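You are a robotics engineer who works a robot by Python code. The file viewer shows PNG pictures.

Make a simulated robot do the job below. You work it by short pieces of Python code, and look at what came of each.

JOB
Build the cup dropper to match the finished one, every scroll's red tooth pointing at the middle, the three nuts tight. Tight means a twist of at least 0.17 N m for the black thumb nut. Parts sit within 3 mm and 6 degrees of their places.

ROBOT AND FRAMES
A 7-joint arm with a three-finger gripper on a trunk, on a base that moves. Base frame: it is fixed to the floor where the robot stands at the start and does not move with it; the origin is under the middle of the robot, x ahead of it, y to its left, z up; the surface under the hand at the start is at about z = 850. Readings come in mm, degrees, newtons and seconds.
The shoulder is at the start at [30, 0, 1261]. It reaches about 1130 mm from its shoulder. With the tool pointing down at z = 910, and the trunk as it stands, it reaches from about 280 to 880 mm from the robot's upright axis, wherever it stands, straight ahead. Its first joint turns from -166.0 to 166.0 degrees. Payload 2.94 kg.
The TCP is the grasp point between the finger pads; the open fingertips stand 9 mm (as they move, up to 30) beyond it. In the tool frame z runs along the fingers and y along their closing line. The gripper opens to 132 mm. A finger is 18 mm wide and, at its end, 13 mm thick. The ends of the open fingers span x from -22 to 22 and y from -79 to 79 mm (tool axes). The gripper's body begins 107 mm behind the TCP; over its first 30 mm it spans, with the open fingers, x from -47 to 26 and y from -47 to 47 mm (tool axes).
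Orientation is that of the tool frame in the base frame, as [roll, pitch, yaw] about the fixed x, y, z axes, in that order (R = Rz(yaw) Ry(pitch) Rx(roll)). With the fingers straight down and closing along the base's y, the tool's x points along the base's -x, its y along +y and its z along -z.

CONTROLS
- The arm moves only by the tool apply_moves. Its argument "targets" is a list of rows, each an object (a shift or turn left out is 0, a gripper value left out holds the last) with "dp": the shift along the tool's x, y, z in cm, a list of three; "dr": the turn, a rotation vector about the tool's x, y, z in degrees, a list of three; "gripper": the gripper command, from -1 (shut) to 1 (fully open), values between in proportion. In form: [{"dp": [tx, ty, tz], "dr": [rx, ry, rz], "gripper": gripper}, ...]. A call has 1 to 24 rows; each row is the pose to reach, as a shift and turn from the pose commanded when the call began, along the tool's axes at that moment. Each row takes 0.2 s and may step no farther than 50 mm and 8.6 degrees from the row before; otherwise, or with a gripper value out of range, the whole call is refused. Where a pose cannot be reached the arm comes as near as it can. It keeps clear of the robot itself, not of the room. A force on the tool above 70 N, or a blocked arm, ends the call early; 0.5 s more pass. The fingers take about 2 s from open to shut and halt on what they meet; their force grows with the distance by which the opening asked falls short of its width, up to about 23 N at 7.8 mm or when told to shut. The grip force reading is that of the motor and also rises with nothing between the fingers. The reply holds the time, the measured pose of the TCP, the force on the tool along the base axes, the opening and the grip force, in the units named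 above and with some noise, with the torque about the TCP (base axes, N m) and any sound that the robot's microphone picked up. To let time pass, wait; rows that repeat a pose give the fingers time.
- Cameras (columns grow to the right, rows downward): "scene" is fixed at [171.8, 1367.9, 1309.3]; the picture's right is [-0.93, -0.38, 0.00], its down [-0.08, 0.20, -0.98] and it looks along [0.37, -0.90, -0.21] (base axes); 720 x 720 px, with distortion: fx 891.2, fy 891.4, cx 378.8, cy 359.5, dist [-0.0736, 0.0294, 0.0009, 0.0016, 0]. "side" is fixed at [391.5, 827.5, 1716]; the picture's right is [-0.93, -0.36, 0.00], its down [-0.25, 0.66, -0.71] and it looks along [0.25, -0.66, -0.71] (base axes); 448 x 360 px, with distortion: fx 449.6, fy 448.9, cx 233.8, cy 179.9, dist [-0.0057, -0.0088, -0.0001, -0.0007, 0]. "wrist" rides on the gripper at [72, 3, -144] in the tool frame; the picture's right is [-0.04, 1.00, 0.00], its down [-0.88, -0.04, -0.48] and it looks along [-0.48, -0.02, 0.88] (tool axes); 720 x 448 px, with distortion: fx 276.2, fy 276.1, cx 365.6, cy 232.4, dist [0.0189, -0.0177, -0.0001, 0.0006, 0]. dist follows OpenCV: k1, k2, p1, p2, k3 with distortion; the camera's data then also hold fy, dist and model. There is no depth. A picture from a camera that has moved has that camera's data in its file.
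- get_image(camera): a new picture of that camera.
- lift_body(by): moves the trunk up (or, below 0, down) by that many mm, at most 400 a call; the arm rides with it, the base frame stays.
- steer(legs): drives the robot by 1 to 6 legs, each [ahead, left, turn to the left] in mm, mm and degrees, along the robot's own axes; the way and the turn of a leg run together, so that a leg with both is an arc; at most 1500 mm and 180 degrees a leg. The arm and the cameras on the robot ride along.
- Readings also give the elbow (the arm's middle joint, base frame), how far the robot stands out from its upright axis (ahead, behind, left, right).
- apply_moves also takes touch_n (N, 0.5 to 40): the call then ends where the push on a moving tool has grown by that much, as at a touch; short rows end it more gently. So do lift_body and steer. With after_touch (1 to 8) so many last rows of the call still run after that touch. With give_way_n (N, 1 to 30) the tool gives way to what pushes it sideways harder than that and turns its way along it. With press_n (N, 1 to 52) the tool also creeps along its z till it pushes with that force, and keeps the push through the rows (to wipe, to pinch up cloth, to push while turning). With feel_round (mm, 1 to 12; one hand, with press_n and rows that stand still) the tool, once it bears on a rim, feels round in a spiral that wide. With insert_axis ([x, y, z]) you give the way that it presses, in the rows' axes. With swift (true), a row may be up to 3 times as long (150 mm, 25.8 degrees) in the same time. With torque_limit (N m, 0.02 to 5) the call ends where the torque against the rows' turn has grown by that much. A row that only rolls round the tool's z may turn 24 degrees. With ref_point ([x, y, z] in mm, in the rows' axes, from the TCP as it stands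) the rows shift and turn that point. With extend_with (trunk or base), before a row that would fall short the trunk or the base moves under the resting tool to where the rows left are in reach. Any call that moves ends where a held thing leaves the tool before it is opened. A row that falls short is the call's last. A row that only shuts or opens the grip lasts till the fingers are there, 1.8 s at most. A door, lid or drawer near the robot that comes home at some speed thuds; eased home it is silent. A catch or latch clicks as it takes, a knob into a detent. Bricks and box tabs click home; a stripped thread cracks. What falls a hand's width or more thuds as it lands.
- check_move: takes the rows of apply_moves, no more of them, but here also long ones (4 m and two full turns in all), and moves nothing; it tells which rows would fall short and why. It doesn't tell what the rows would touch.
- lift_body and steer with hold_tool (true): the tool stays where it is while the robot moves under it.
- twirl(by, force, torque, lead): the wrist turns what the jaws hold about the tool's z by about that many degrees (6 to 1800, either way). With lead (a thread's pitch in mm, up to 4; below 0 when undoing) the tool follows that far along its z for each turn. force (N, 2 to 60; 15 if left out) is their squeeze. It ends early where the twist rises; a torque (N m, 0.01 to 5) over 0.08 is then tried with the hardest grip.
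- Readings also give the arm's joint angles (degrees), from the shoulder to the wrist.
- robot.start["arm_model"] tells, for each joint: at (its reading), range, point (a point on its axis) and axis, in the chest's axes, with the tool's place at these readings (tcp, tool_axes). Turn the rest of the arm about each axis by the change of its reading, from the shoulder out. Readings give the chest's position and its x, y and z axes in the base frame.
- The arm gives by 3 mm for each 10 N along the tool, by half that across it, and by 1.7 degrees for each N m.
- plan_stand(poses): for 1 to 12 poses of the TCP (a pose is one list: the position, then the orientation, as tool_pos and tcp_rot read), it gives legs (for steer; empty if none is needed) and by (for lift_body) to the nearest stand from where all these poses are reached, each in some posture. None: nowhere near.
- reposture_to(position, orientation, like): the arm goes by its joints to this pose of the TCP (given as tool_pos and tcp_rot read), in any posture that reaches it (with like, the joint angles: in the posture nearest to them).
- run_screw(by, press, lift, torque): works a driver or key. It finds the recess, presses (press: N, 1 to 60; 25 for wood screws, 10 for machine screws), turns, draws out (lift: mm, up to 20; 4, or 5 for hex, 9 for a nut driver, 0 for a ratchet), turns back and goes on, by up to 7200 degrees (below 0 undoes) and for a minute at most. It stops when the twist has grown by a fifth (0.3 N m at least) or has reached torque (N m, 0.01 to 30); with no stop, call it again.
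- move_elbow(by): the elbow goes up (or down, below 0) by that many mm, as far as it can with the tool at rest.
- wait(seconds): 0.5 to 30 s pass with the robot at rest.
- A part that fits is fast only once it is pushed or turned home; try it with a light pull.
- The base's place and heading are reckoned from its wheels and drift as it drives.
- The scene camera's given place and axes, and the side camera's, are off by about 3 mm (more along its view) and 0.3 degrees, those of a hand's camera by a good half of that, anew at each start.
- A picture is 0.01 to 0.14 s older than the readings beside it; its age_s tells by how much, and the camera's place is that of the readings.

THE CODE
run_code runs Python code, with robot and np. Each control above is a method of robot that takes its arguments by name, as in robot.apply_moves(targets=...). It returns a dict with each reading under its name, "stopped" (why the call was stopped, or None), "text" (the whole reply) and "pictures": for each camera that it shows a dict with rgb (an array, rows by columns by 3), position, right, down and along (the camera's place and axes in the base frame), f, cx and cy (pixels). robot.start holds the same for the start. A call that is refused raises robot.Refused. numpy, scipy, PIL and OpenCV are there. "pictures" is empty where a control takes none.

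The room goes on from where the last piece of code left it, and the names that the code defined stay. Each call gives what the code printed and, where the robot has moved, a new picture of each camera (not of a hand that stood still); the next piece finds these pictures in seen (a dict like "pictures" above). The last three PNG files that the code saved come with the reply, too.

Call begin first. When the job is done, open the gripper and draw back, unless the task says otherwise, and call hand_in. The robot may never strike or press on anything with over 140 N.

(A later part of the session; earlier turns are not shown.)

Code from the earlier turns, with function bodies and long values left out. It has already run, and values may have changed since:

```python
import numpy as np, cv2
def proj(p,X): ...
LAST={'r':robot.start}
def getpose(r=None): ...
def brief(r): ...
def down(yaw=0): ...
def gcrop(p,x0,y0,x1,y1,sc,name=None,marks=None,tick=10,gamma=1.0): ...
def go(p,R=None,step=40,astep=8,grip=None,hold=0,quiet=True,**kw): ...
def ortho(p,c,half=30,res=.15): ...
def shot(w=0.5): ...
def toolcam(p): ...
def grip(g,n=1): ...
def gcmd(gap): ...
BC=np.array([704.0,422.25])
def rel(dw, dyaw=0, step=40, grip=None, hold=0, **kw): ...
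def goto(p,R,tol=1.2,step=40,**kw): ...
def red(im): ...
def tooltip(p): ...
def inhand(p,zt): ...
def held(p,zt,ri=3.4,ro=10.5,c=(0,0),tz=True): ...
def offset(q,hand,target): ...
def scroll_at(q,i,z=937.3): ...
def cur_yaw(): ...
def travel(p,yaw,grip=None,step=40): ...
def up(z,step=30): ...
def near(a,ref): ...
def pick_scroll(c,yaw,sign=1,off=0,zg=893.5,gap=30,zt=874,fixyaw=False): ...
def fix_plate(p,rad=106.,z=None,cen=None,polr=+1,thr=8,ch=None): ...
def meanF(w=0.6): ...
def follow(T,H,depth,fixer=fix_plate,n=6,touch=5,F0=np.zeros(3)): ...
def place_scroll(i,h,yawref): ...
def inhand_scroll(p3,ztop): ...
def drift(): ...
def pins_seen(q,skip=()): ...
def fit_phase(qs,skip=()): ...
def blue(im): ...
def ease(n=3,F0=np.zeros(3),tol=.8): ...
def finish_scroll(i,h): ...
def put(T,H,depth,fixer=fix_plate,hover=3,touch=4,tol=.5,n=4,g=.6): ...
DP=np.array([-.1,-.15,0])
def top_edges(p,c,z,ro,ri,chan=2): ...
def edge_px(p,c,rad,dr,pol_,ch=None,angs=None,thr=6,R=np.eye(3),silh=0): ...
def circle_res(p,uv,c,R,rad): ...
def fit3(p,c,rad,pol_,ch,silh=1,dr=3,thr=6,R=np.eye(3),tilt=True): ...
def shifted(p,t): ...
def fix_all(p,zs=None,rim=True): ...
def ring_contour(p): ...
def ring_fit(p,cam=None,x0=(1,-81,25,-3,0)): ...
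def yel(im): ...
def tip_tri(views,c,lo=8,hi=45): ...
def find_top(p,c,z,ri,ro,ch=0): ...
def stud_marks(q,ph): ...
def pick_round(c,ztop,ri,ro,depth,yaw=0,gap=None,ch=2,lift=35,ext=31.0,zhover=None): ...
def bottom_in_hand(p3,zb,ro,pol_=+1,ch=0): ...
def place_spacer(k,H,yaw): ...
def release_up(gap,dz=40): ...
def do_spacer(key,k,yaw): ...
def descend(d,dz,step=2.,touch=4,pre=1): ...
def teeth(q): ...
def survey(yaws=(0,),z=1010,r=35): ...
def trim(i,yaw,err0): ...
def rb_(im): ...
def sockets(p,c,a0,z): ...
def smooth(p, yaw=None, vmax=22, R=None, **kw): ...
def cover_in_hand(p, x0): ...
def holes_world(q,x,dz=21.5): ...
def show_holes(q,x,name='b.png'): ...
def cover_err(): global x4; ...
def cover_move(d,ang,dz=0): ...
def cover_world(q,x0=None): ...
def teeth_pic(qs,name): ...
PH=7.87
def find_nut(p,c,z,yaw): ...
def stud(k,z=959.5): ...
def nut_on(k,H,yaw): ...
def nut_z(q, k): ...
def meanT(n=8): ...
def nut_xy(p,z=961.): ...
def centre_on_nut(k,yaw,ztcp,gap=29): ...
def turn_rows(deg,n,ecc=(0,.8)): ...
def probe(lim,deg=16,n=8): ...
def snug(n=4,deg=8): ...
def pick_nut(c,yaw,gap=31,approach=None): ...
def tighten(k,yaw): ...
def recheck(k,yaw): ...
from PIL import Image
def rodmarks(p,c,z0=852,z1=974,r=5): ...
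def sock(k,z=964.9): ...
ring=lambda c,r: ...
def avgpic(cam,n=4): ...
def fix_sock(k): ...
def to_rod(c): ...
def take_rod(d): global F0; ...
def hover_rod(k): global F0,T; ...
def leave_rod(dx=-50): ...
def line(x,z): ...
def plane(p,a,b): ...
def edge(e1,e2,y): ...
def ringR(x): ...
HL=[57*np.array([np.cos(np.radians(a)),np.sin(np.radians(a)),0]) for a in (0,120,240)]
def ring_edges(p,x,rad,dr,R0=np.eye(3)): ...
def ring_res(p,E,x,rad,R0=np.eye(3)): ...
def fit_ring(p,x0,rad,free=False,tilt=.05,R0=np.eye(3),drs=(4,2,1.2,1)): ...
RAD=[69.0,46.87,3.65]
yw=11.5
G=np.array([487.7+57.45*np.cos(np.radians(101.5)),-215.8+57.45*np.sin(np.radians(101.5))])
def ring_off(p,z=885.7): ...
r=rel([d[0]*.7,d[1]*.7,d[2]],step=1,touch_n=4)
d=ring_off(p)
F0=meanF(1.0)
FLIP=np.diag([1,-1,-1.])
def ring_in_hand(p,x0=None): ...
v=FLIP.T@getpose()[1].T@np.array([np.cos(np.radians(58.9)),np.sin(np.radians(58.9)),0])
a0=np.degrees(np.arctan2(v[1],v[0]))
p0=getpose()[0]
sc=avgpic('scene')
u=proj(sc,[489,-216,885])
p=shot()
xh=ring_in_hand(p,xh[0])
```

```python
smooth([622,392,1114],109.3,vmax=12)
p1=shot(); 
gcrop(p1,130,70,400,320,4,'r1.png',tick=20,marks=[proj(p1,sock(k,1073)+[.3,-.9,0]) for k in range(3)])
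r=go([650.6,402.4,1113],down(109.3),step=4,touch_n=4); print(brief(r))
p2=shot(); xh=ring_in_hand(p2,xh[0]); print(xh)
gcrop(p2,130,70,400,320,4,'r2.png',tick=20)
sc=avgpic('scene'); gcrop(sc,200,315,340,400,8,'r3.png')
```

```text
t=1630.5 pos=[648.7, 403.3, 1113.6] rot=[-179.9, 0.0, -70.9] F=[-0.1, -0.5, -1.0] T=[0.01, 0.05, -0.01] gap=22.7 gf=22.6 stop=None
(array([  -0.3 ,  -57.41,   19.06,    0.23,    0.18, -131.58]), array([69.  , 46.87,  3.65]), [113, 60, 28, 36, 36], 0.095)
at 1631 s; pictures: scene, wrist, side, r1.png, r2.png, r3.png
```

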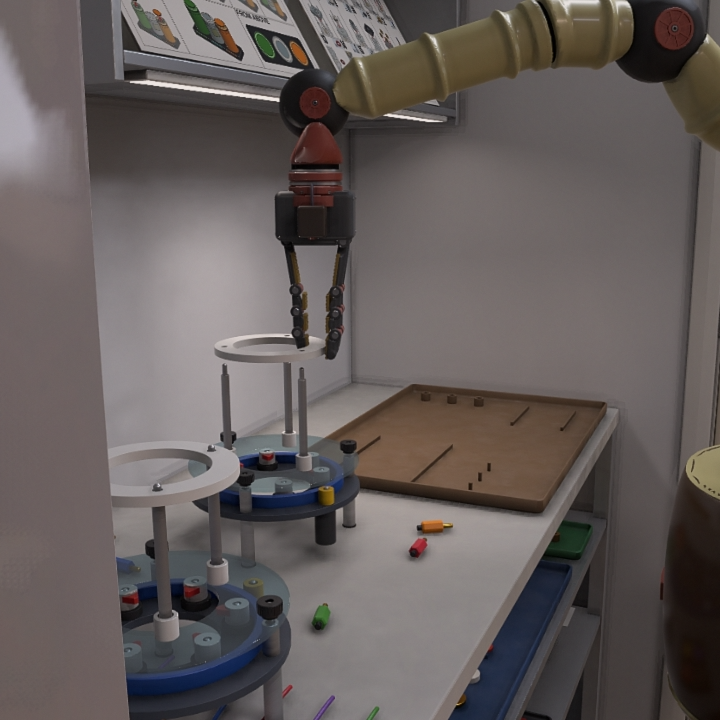

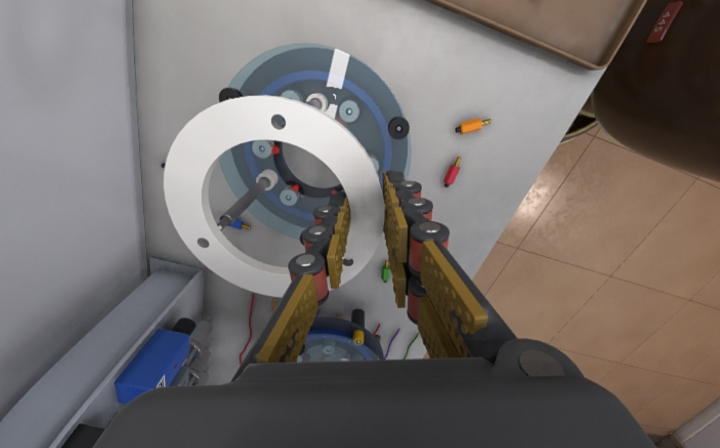

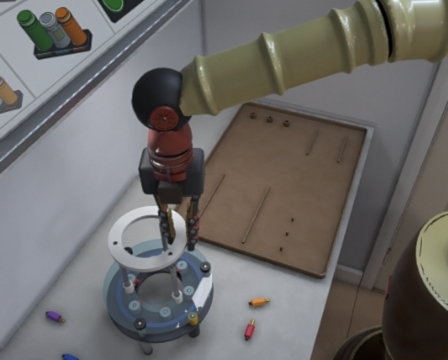

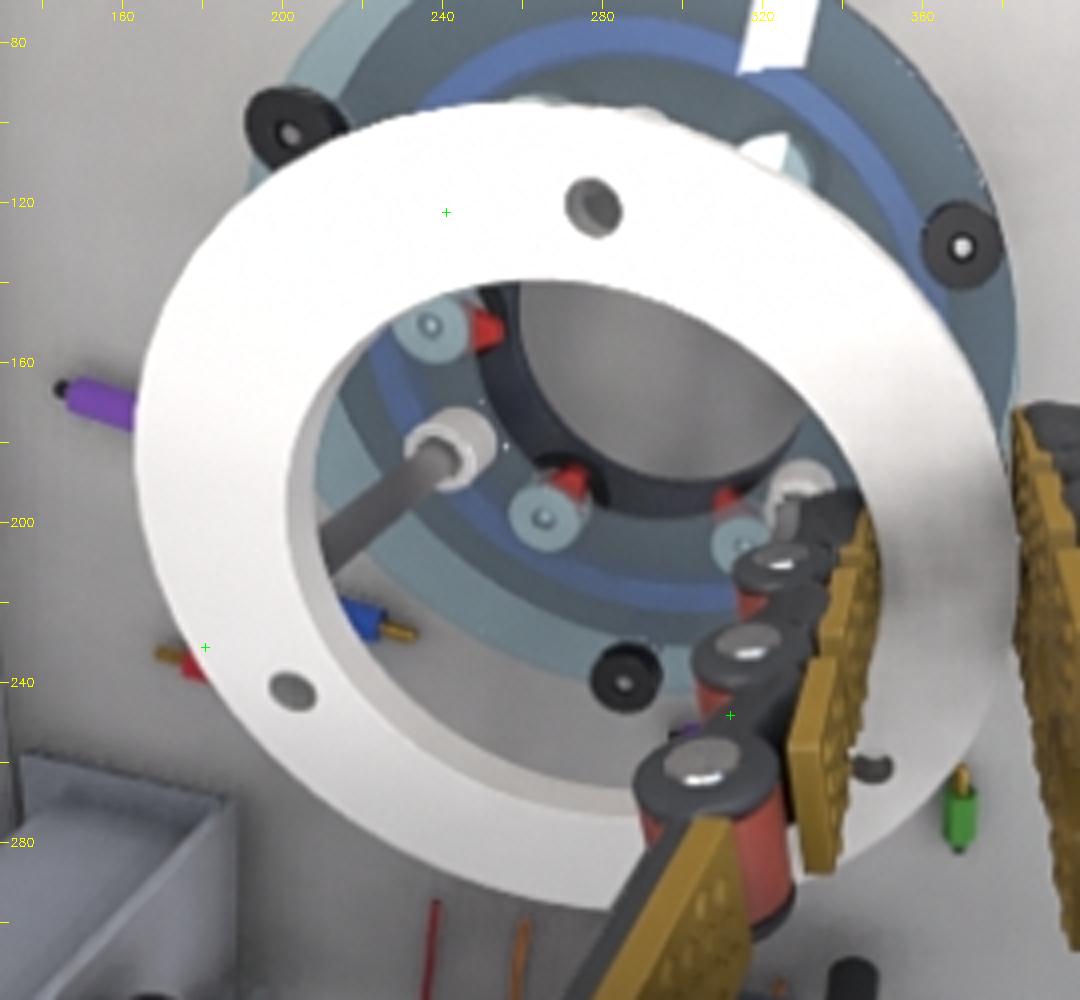

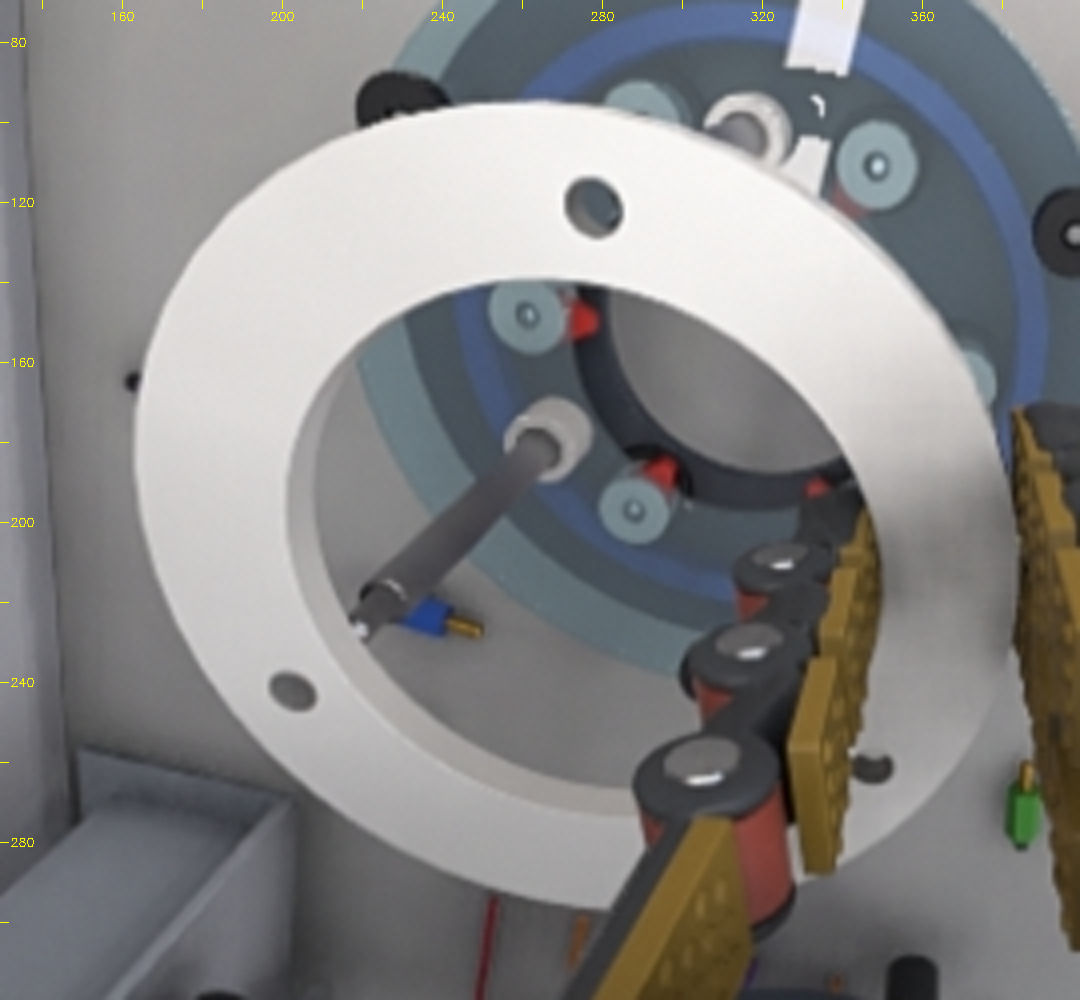

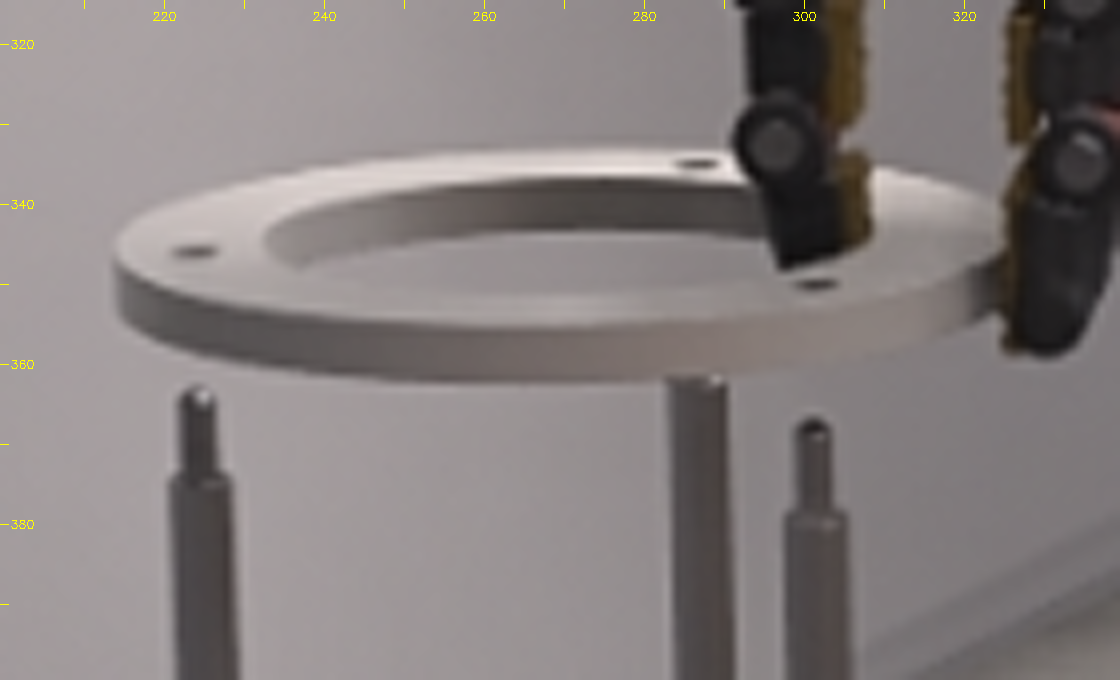

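```python
def holes_world(q,xh):
    R=q['tool'][1]; Rr=FLIP@ringR(xh); t=tooltip(q)
    return [t+R@(xh[:3]+Rr@l) for l in HL]
TIP=[sock(k,1074.5)+[.3,-.9,0] for k in range(3)]
def report(p):
    q=fix_all(p); hw=holes_world(q,xh[0]); print(q['fit'])
    D=[TIP[(j+1)%3]-hw[j] for j in range(3)]; print(np.round(D,2),'mean',np.mean(D,0))
    return q,np.mean(D,0)
q,D=report(p2)
mk=[proj(q,ring(TIP[0]-[0,0,14],5)),proj(q,TIP[0]-[0,0,3]),proj(q,ring(TIP[0]-[0,0,109.6],9.5))]
gcrop(q,205,160,290,240,12,'r1.png',marks=mk)
mk=[proj(q,ring(TIP[2]-[0,0,14],5)),proj(q,TIP[2]-[0,0,3]),proj(q,ring(TIP[2]-[0,0,109.6],9.5))]
gcrop(q,260,80,345,140,12,'r2.png',marks=mk)
```

```text
(array([ 1.13,  0.23, -0.91]), np.float64(0.26), 195, 281)
[[  0.02  -1.04 -18.53]
 [  0.53  -0.64 -18.42]
 [ -0.07  -0.4  -19.02]] mean [  0.16  -0.69 -18.66]
at 1631 s; pictures: r1.png, r2.png
```

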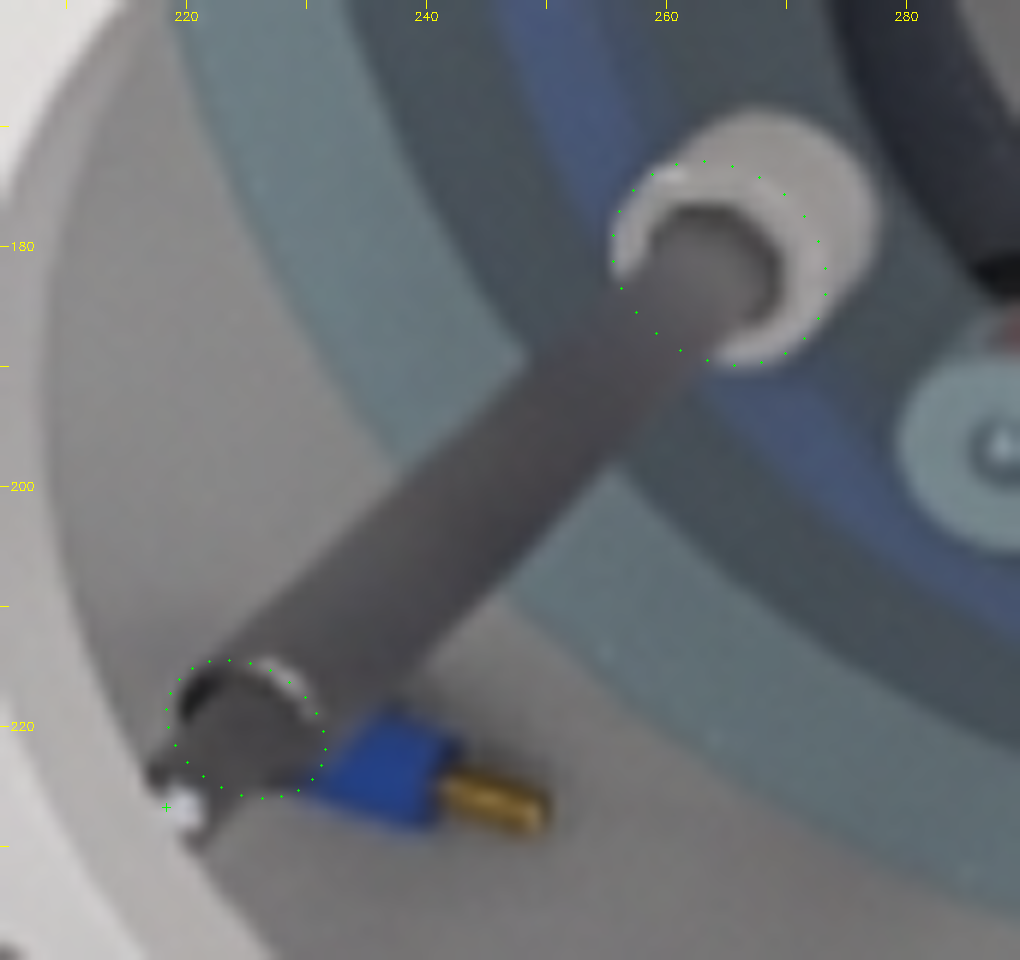

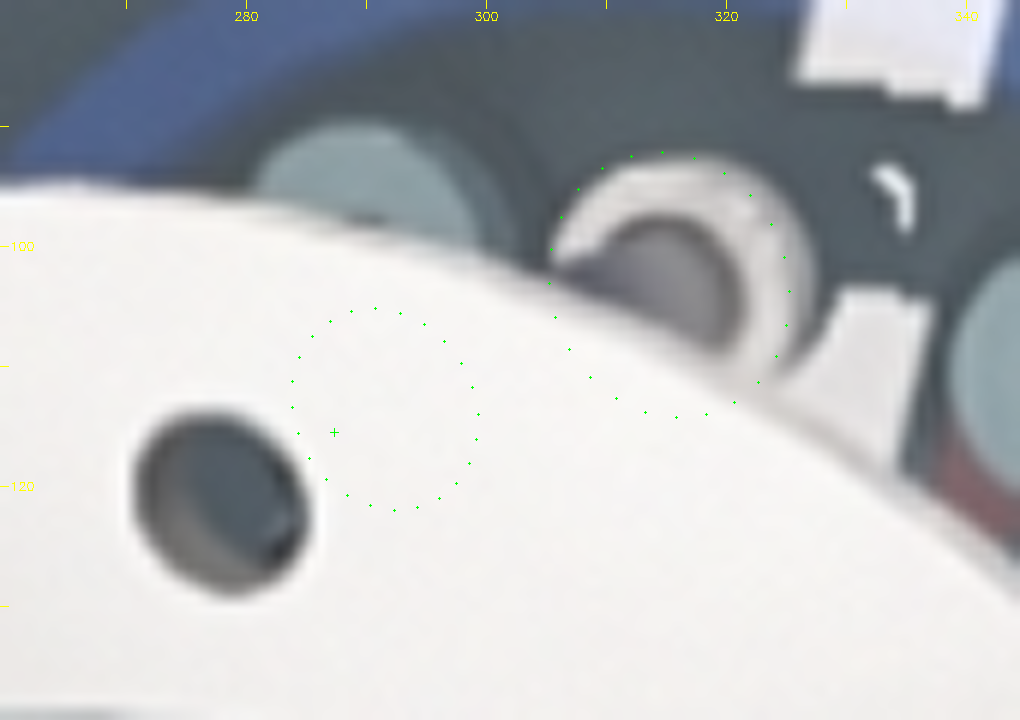

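```python
F0=meanF(1.5); print(F0)
r=rel([.5,-.4,-8],step=1.5,touch_n=3); print(brief(r))
p=shot(); q,D=report(p)
gcrop(q,190,90,370,270,5,'r1.png')
sc=avgpic('scene'); gcrop(sc,200,315,340,400,8,'r3.png')
```

```text
[ 0.5  0.  -0.9]
t=1634.1 pos=[649.9, 403.1, 1105.2] rot=[-179.8, 0.1, -70.9] F=[0.3, 0.3, -1.3] T=[-0.03, 0.04, -0.04] gap=22.7 gf=22.7 stop=None
(array([ 0.51,  0.68, -1.09]), np.float64(0.25), 205, 290)
[[  0.42  -1.08 -10.51]
 [  0.93  -0.68 -10.4 ]
 [  0.33  -0.43 -11.  ]] mean [  0.56  -0.73 -10.64]
at 1635 s; pictures: scene, wrist, side, r1.png, r3.png
```

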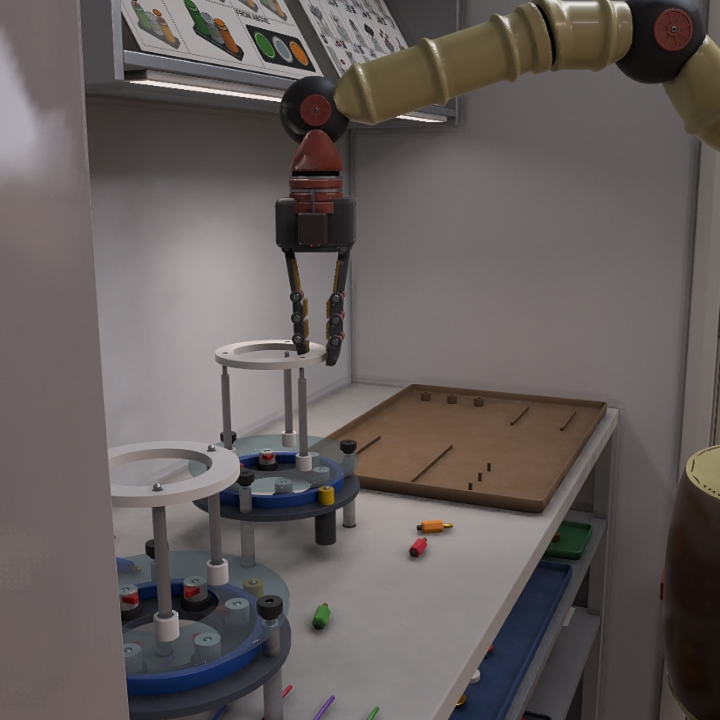

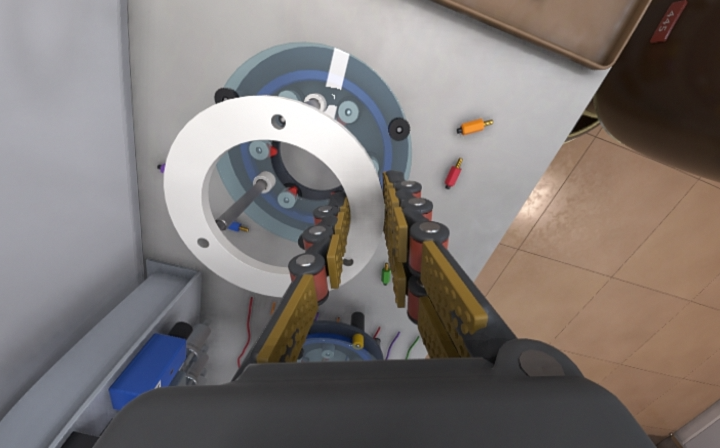

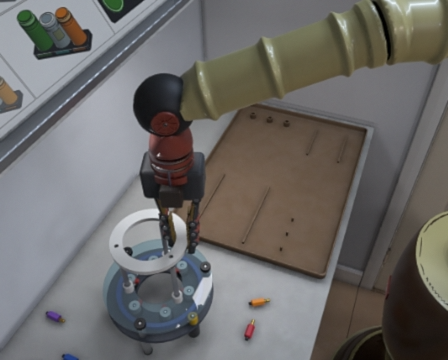

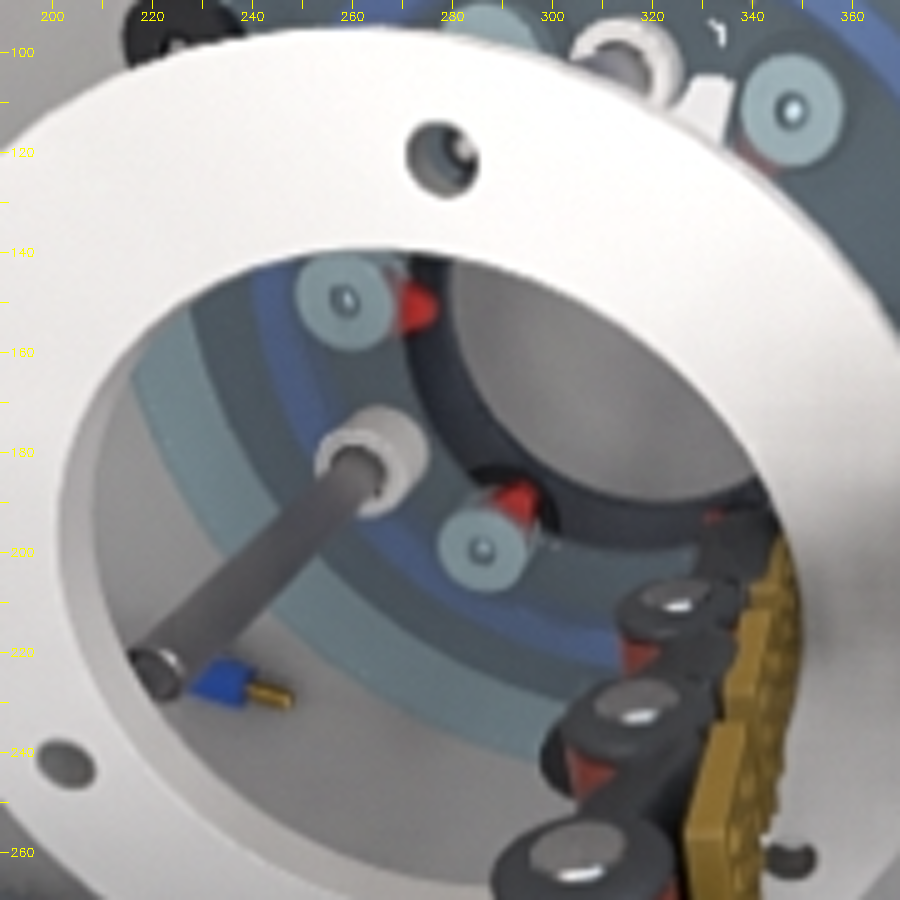

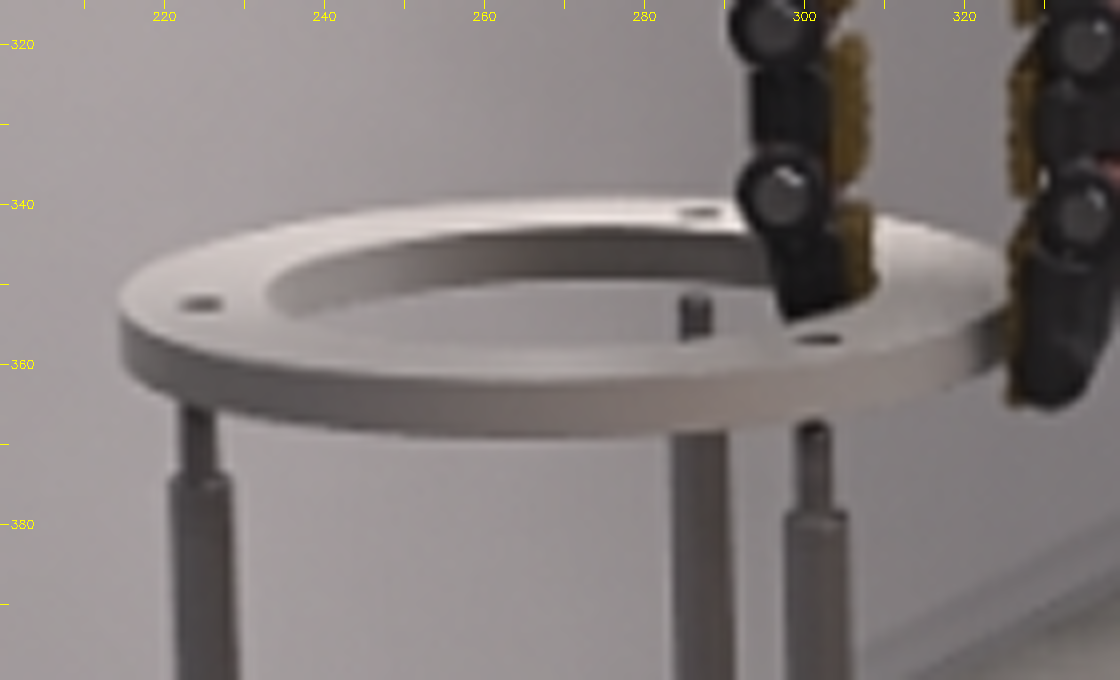

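```python
rel([1.0,-.3,0],hold=1)
p=shot(); q,D=report(p)
sc=avgpic('scene'); gcrop(sc,200,315,340,400,8,'r2.png')
if np.hypot(D[0],D[1])<1.2:
    r=descend([0,0],9,step=.7,touch=3,pre=0); print(brief(r))
    p=shot(); xh=ring_in_hand(p,xh[0]); print(xh[0]); q,D=report(p); print(meanF(1.0)-F0)
    sc=avgpic('scene'); gcrop(sc,200,315,340,400,8,'r3.png')
```

```text
(array([ 0.7 ,  0.22, -0.79]), np.float64(0.29), 214, 294)
[[ -0.19  -0.78 -10.31]
 [  0.33  -0.38 -10.25]
 [ -0.27  -0.14 -10.97]] mean [ -0.05  -0.43 -10.51]
t=1638.9 pos=[650.7, 402.4, 1095.3] rot=[-180.0, 0.0, -70.9] F=[0.2, -0.8, -0.8] T=[0.02, 0.03, 0.01] gap=22.7 gf=23.1 stop=None
[  -0.3   -57.41   19.11    0.25    0.19 -131.43]
(array([ 1.2 ,  0.61, -0.44]), np.float64(0.21), 202, 291)
[[-1.05 -0.6  -1.61]
 [-0.74 -0.36 -1.44]
 [-1.1  -0.21 -1.97]] mean [-0.97 -0.39 -1.67]
[-0.3  0.3  0. ]
at 1640 s; pictures: scene, wrist, side, r2.png, r3.png
```

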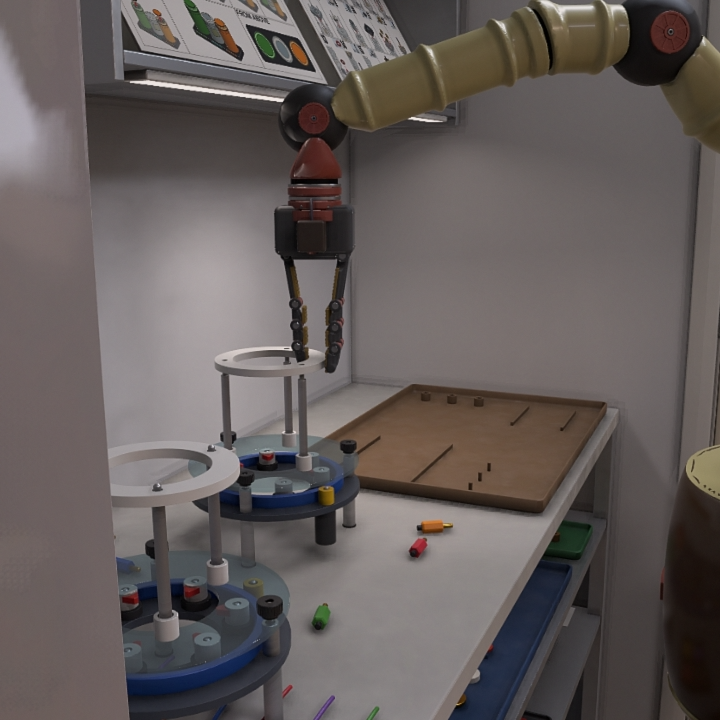

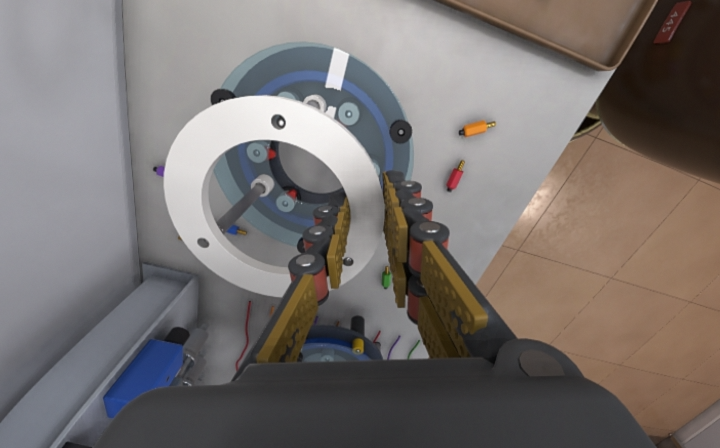

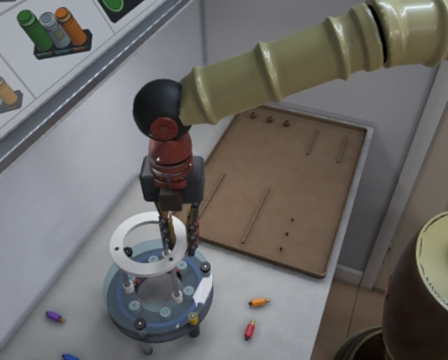

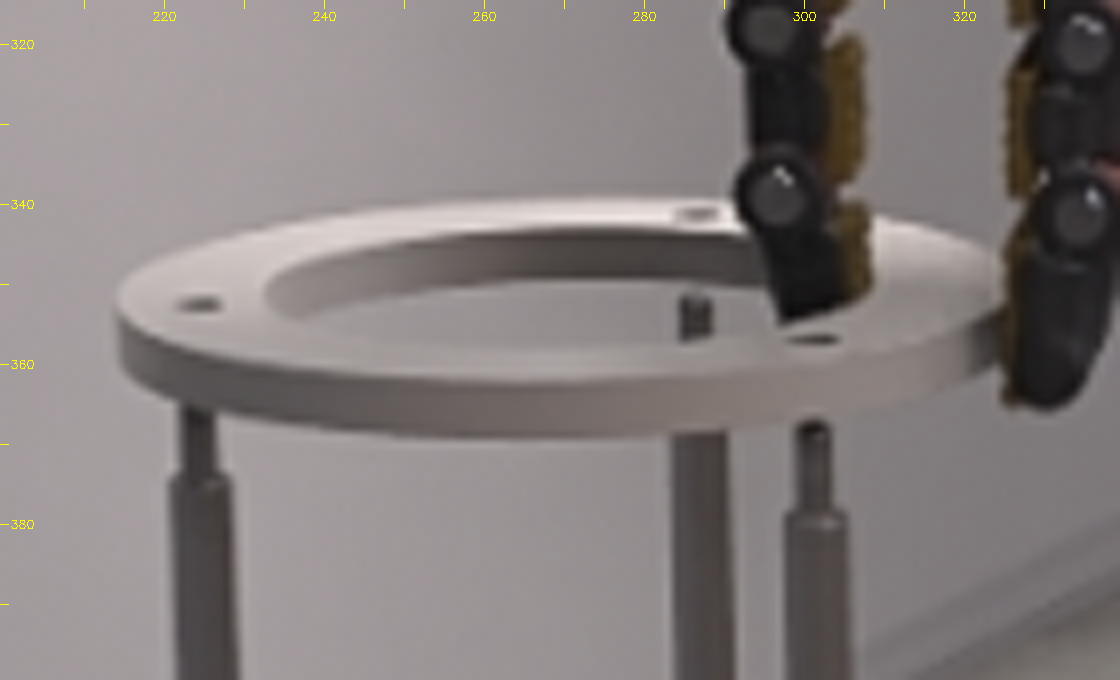

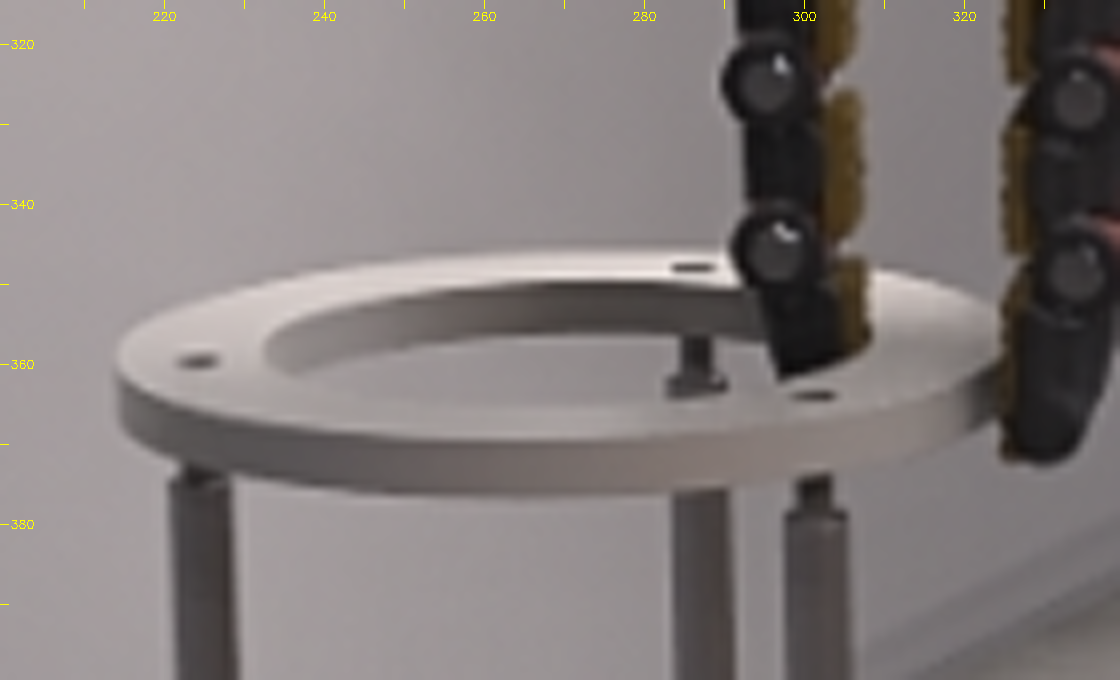

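```python
r=descend([-.2,-.1],11,step=.6,touch=3,pre=0); print(brief(r))
p=shot(); xh=ring_in_hand(p,xh[0]); print(xh[0]); q,D=report(p); print(meanF(1.0)-F0, brief(LAST['r']))
sc=avgpic('scene'); gcrop(sc,200,325,340,410,8,'r3.png')
gcrop(q,190,90,370,270,5,'r1.png')
```

```text
t=1644.6 pos=[651.2, 402.1, 1085.8] rot=[-179.9, 0.1, -70.9] F=[-1.1, 0.7, 0.8] T=[0.03, 0.02, 0.03] gap=22.7 gf=23.4 stop=None
[  -0.32  -57.41   19.16    0.28    0.17 -131.57]
(array([0.64, 0.65, 0.02]), np.float64(0.14), 201, 290)
[[-1.37 -1.15  7.19]
 [-0.87 -0.76  7.48]
 [-1.46 -0.52  6.82]] mean [-1.24 -0.81  7.16]
[-2.5 -0.6  3.6] t=1646.1 pos=[651.5, 402.1, 1085.8] rot=[-180.0, 0.1, -70.9] F=[-2.0, -0.6, 2.7] T=[0.04, 0.01, 0.05] gap=22.7 gf=22.9 stop=None
at 1646 s; pictures: scene, wrist, side, r3.png, r1.png
```

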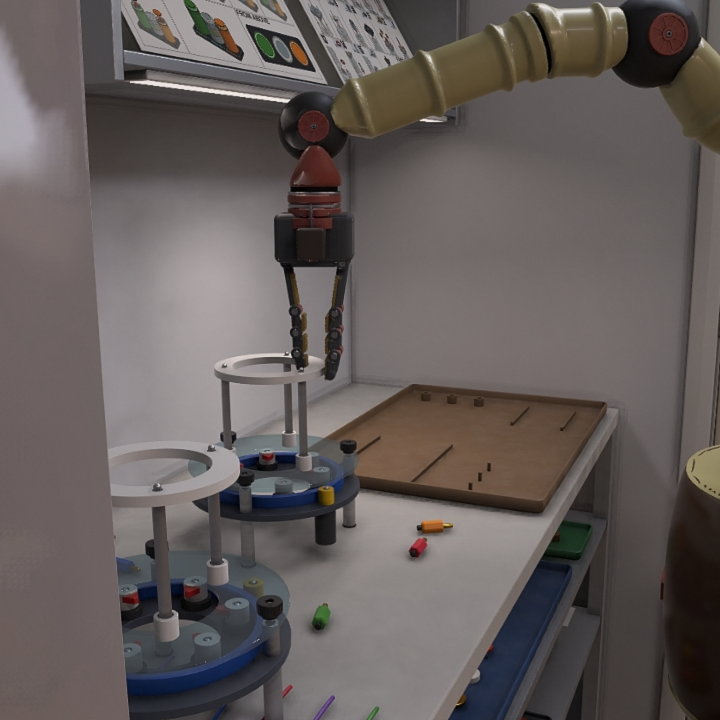

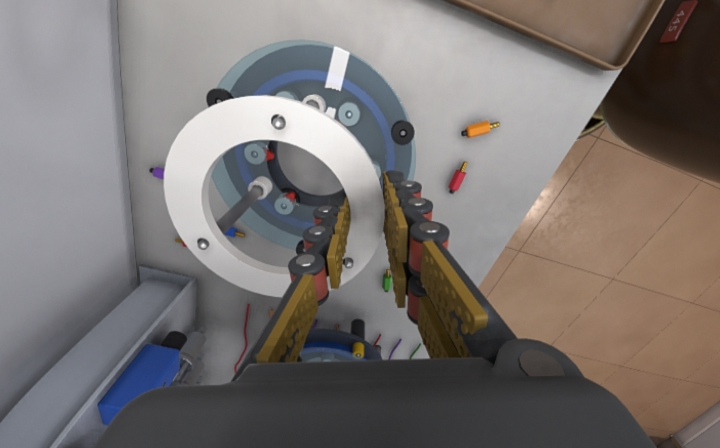

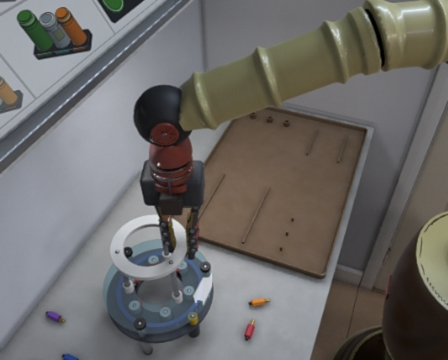

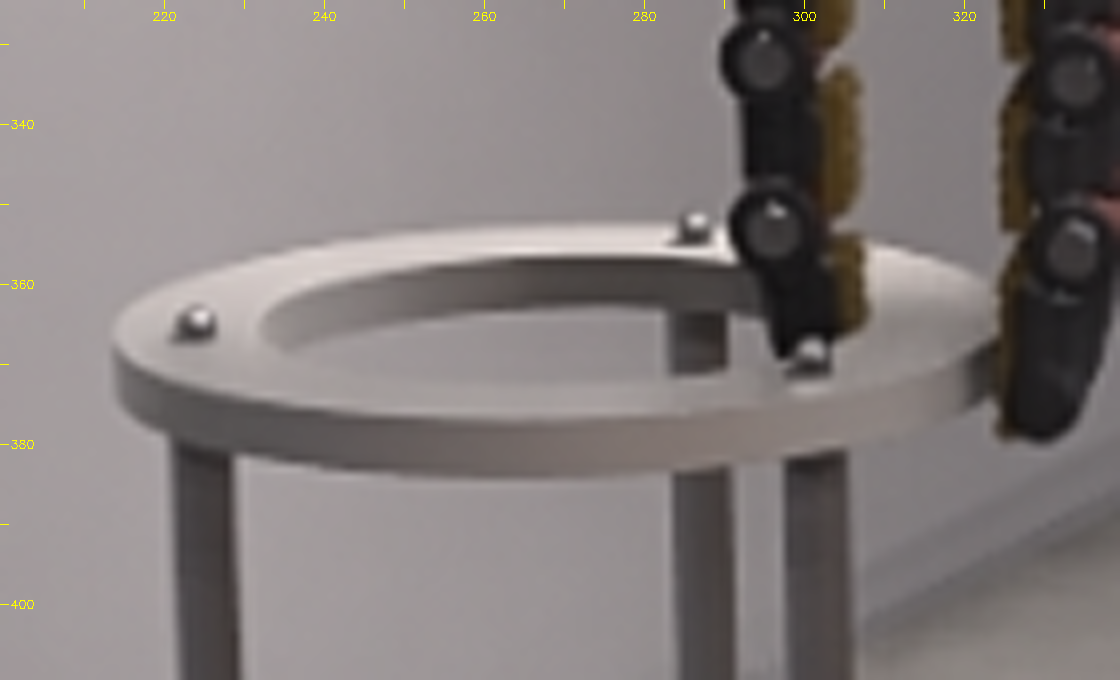

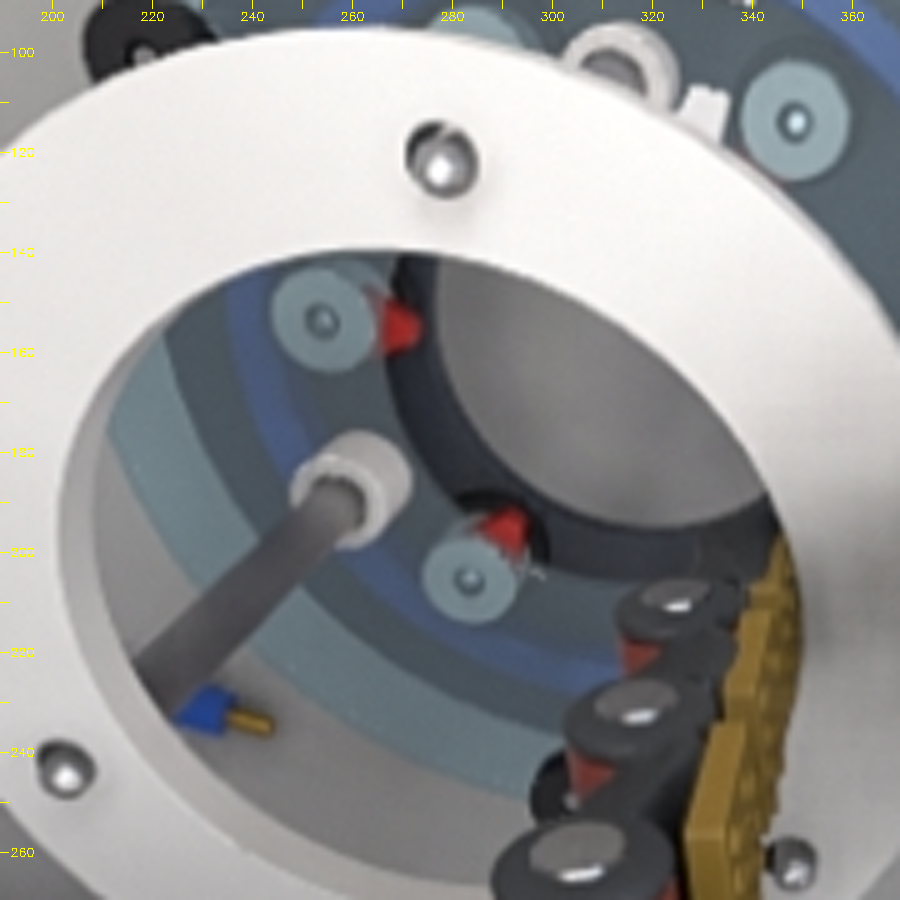

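```python
r=rel([-.4,-.1,-1.0],step=.4,hold=2); print(meanF(1.0)-F0, getpose()[0])
p=shot(); xh=ring_in_hand(p,xh[0]); print(xh[0]); q,D=report(p)
r=rel([0,0,.6],step=.4,hold=1); print(meanF(1.0)-F0, getpose()[0])
grip(gcmd(28),2); grip(gcmd(40),3); print(brief(LAST['r']))
p0=getpose()[0]
r=go([p0[0],p0[1],1113],down(109.2),step=3,touch_n=3); print(brief(r))
if not r['stopped']:
    r=go([600,385,1115],down(109.2),step=6,touch_n=4); print(brief(r))
sc=avgpic('scene'); gcrop(sc,100,335,370,560,4,'r3.png',tick=20)
```

```text
[0.4 0.  7.2] [ 651.1  402.2 1085.7]
[  -0.31  -57.41   19.14    0.29    0.19 -131.57]
(array([0.59, 0.92, 0.38]), np.float64(0.39), 207, 292)
[[-0.89 -1.21  7.03]
 [-0.66 -1.03  7.34]
 [-0.93 -0.91  6.17]] mean [-0.82 -1.05  6.84]
[-0.1 -0.3  4.6] [ 651.1  402.  1085.7]
t=1653.8 pos=[651.5, 402.1, 1088.0] rot=[179.9, 0.0, -70.8] F=[-0.5, -0.5, -0.6] T=[-0.02, -0.02, -0.01] gap=39.6 gf=0.0 stop=None
t=1656.0 pos=[649.4, 402.2, 1110.3] rot=[179.9, 0.0, -70.8] F=[0.2, 0.1, 0.7] T=[-0.03, -0.01, -0.01] gap=39.6 gf=0.1 stop=None
t=1658.5 pos=[599.8, 385.5, 1114.4] rot=[-180.0, 0.0, -70.7] F=[-0.3, 0.6, 0.3] T=[0.0, 0.0, 0.03] gap=39.6 gf=0.0 stop=None
at 1659 s; pictures: scene, wrist, side, r3.png
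```

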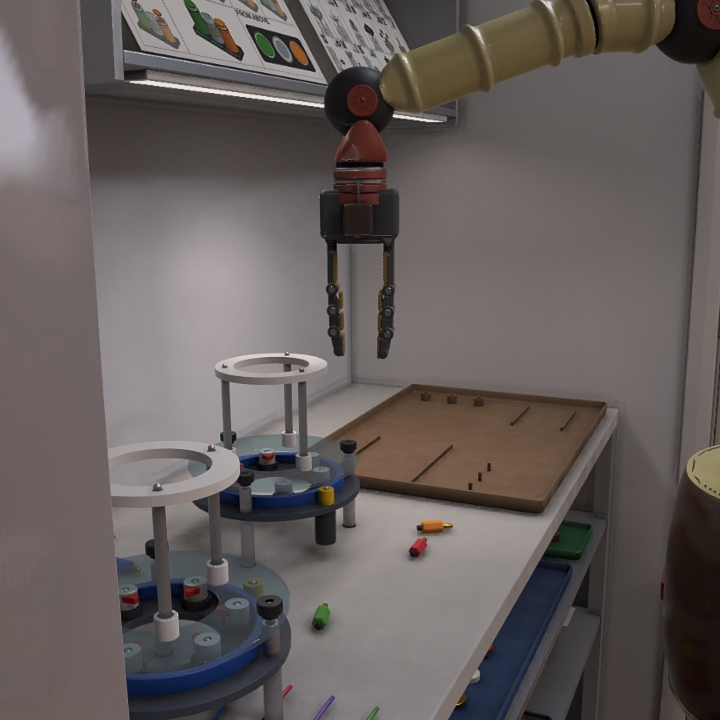

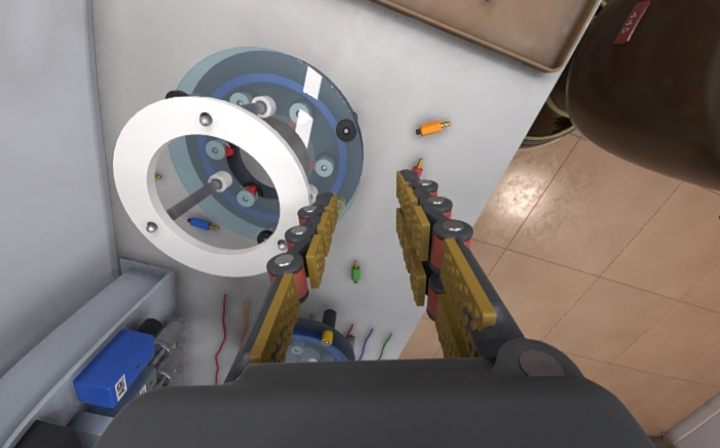

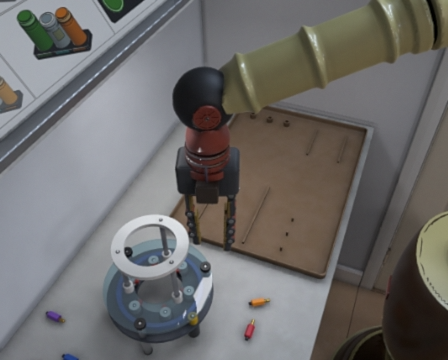

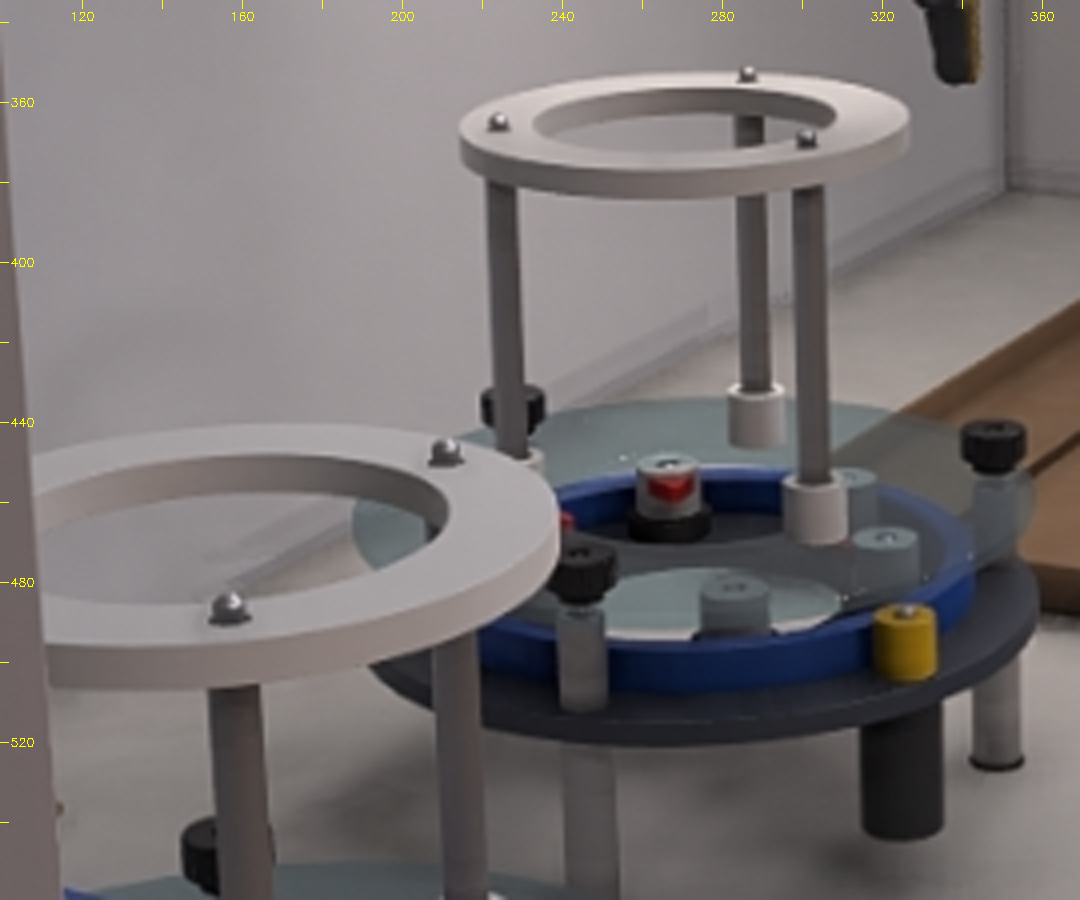

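```python
grip(1,4)
travel([600,415,1115],179,step=20)
r=go([630,421,1112],down(179),step=5,touch_n=4); print(brief(r))
p=shot(); q=fix_all(p); print(q['fit'], q['position'])
print(fit_ring(q,[704.7,421.7,1069,0,0,37.8],RAD))
im=ortho(q,np.r_[BC+np.array(DP[:2]),932],half=120,res=.22)
n=im.shape[0]; im=im.copy()
for i in range(6):
    a_=np.radians(PH+q['dph']+60*i)
    P=lambda r:(int(round((n-1)/2-r*np.sin(a_)/.22)),int(round((n-1)/2-r*np.cos(a_)/.22)))
    cv2.line(im,P(0),P(41),(0,255,0),1,cv2.LINE_AA)
Image.fromarray(im).save('r1.png')
```

```text
t=1664.8 pos=[630.1, 422.7, 1114.3] rot=[179.9, 0.1, -1.3] F=[-0.1, -0.8, -0.7] T=[-0.03, 0.02, -0.01] gap=131.6 gf=0.0 stop=None
(array([ 0.94, -1.  , -0.14]), np.float64(0.15), 188, 246) [ 703.44  417.86 1256.83]
(array([ 705.21,  421.2 , 1068.57,   -0.38,   -0.06,   37.83]), array([69.  , 46.87,  3.65]), [120, 32, 36], 0.091)
at 1665 s; pictures: scene, wrist, side, r1.png
```

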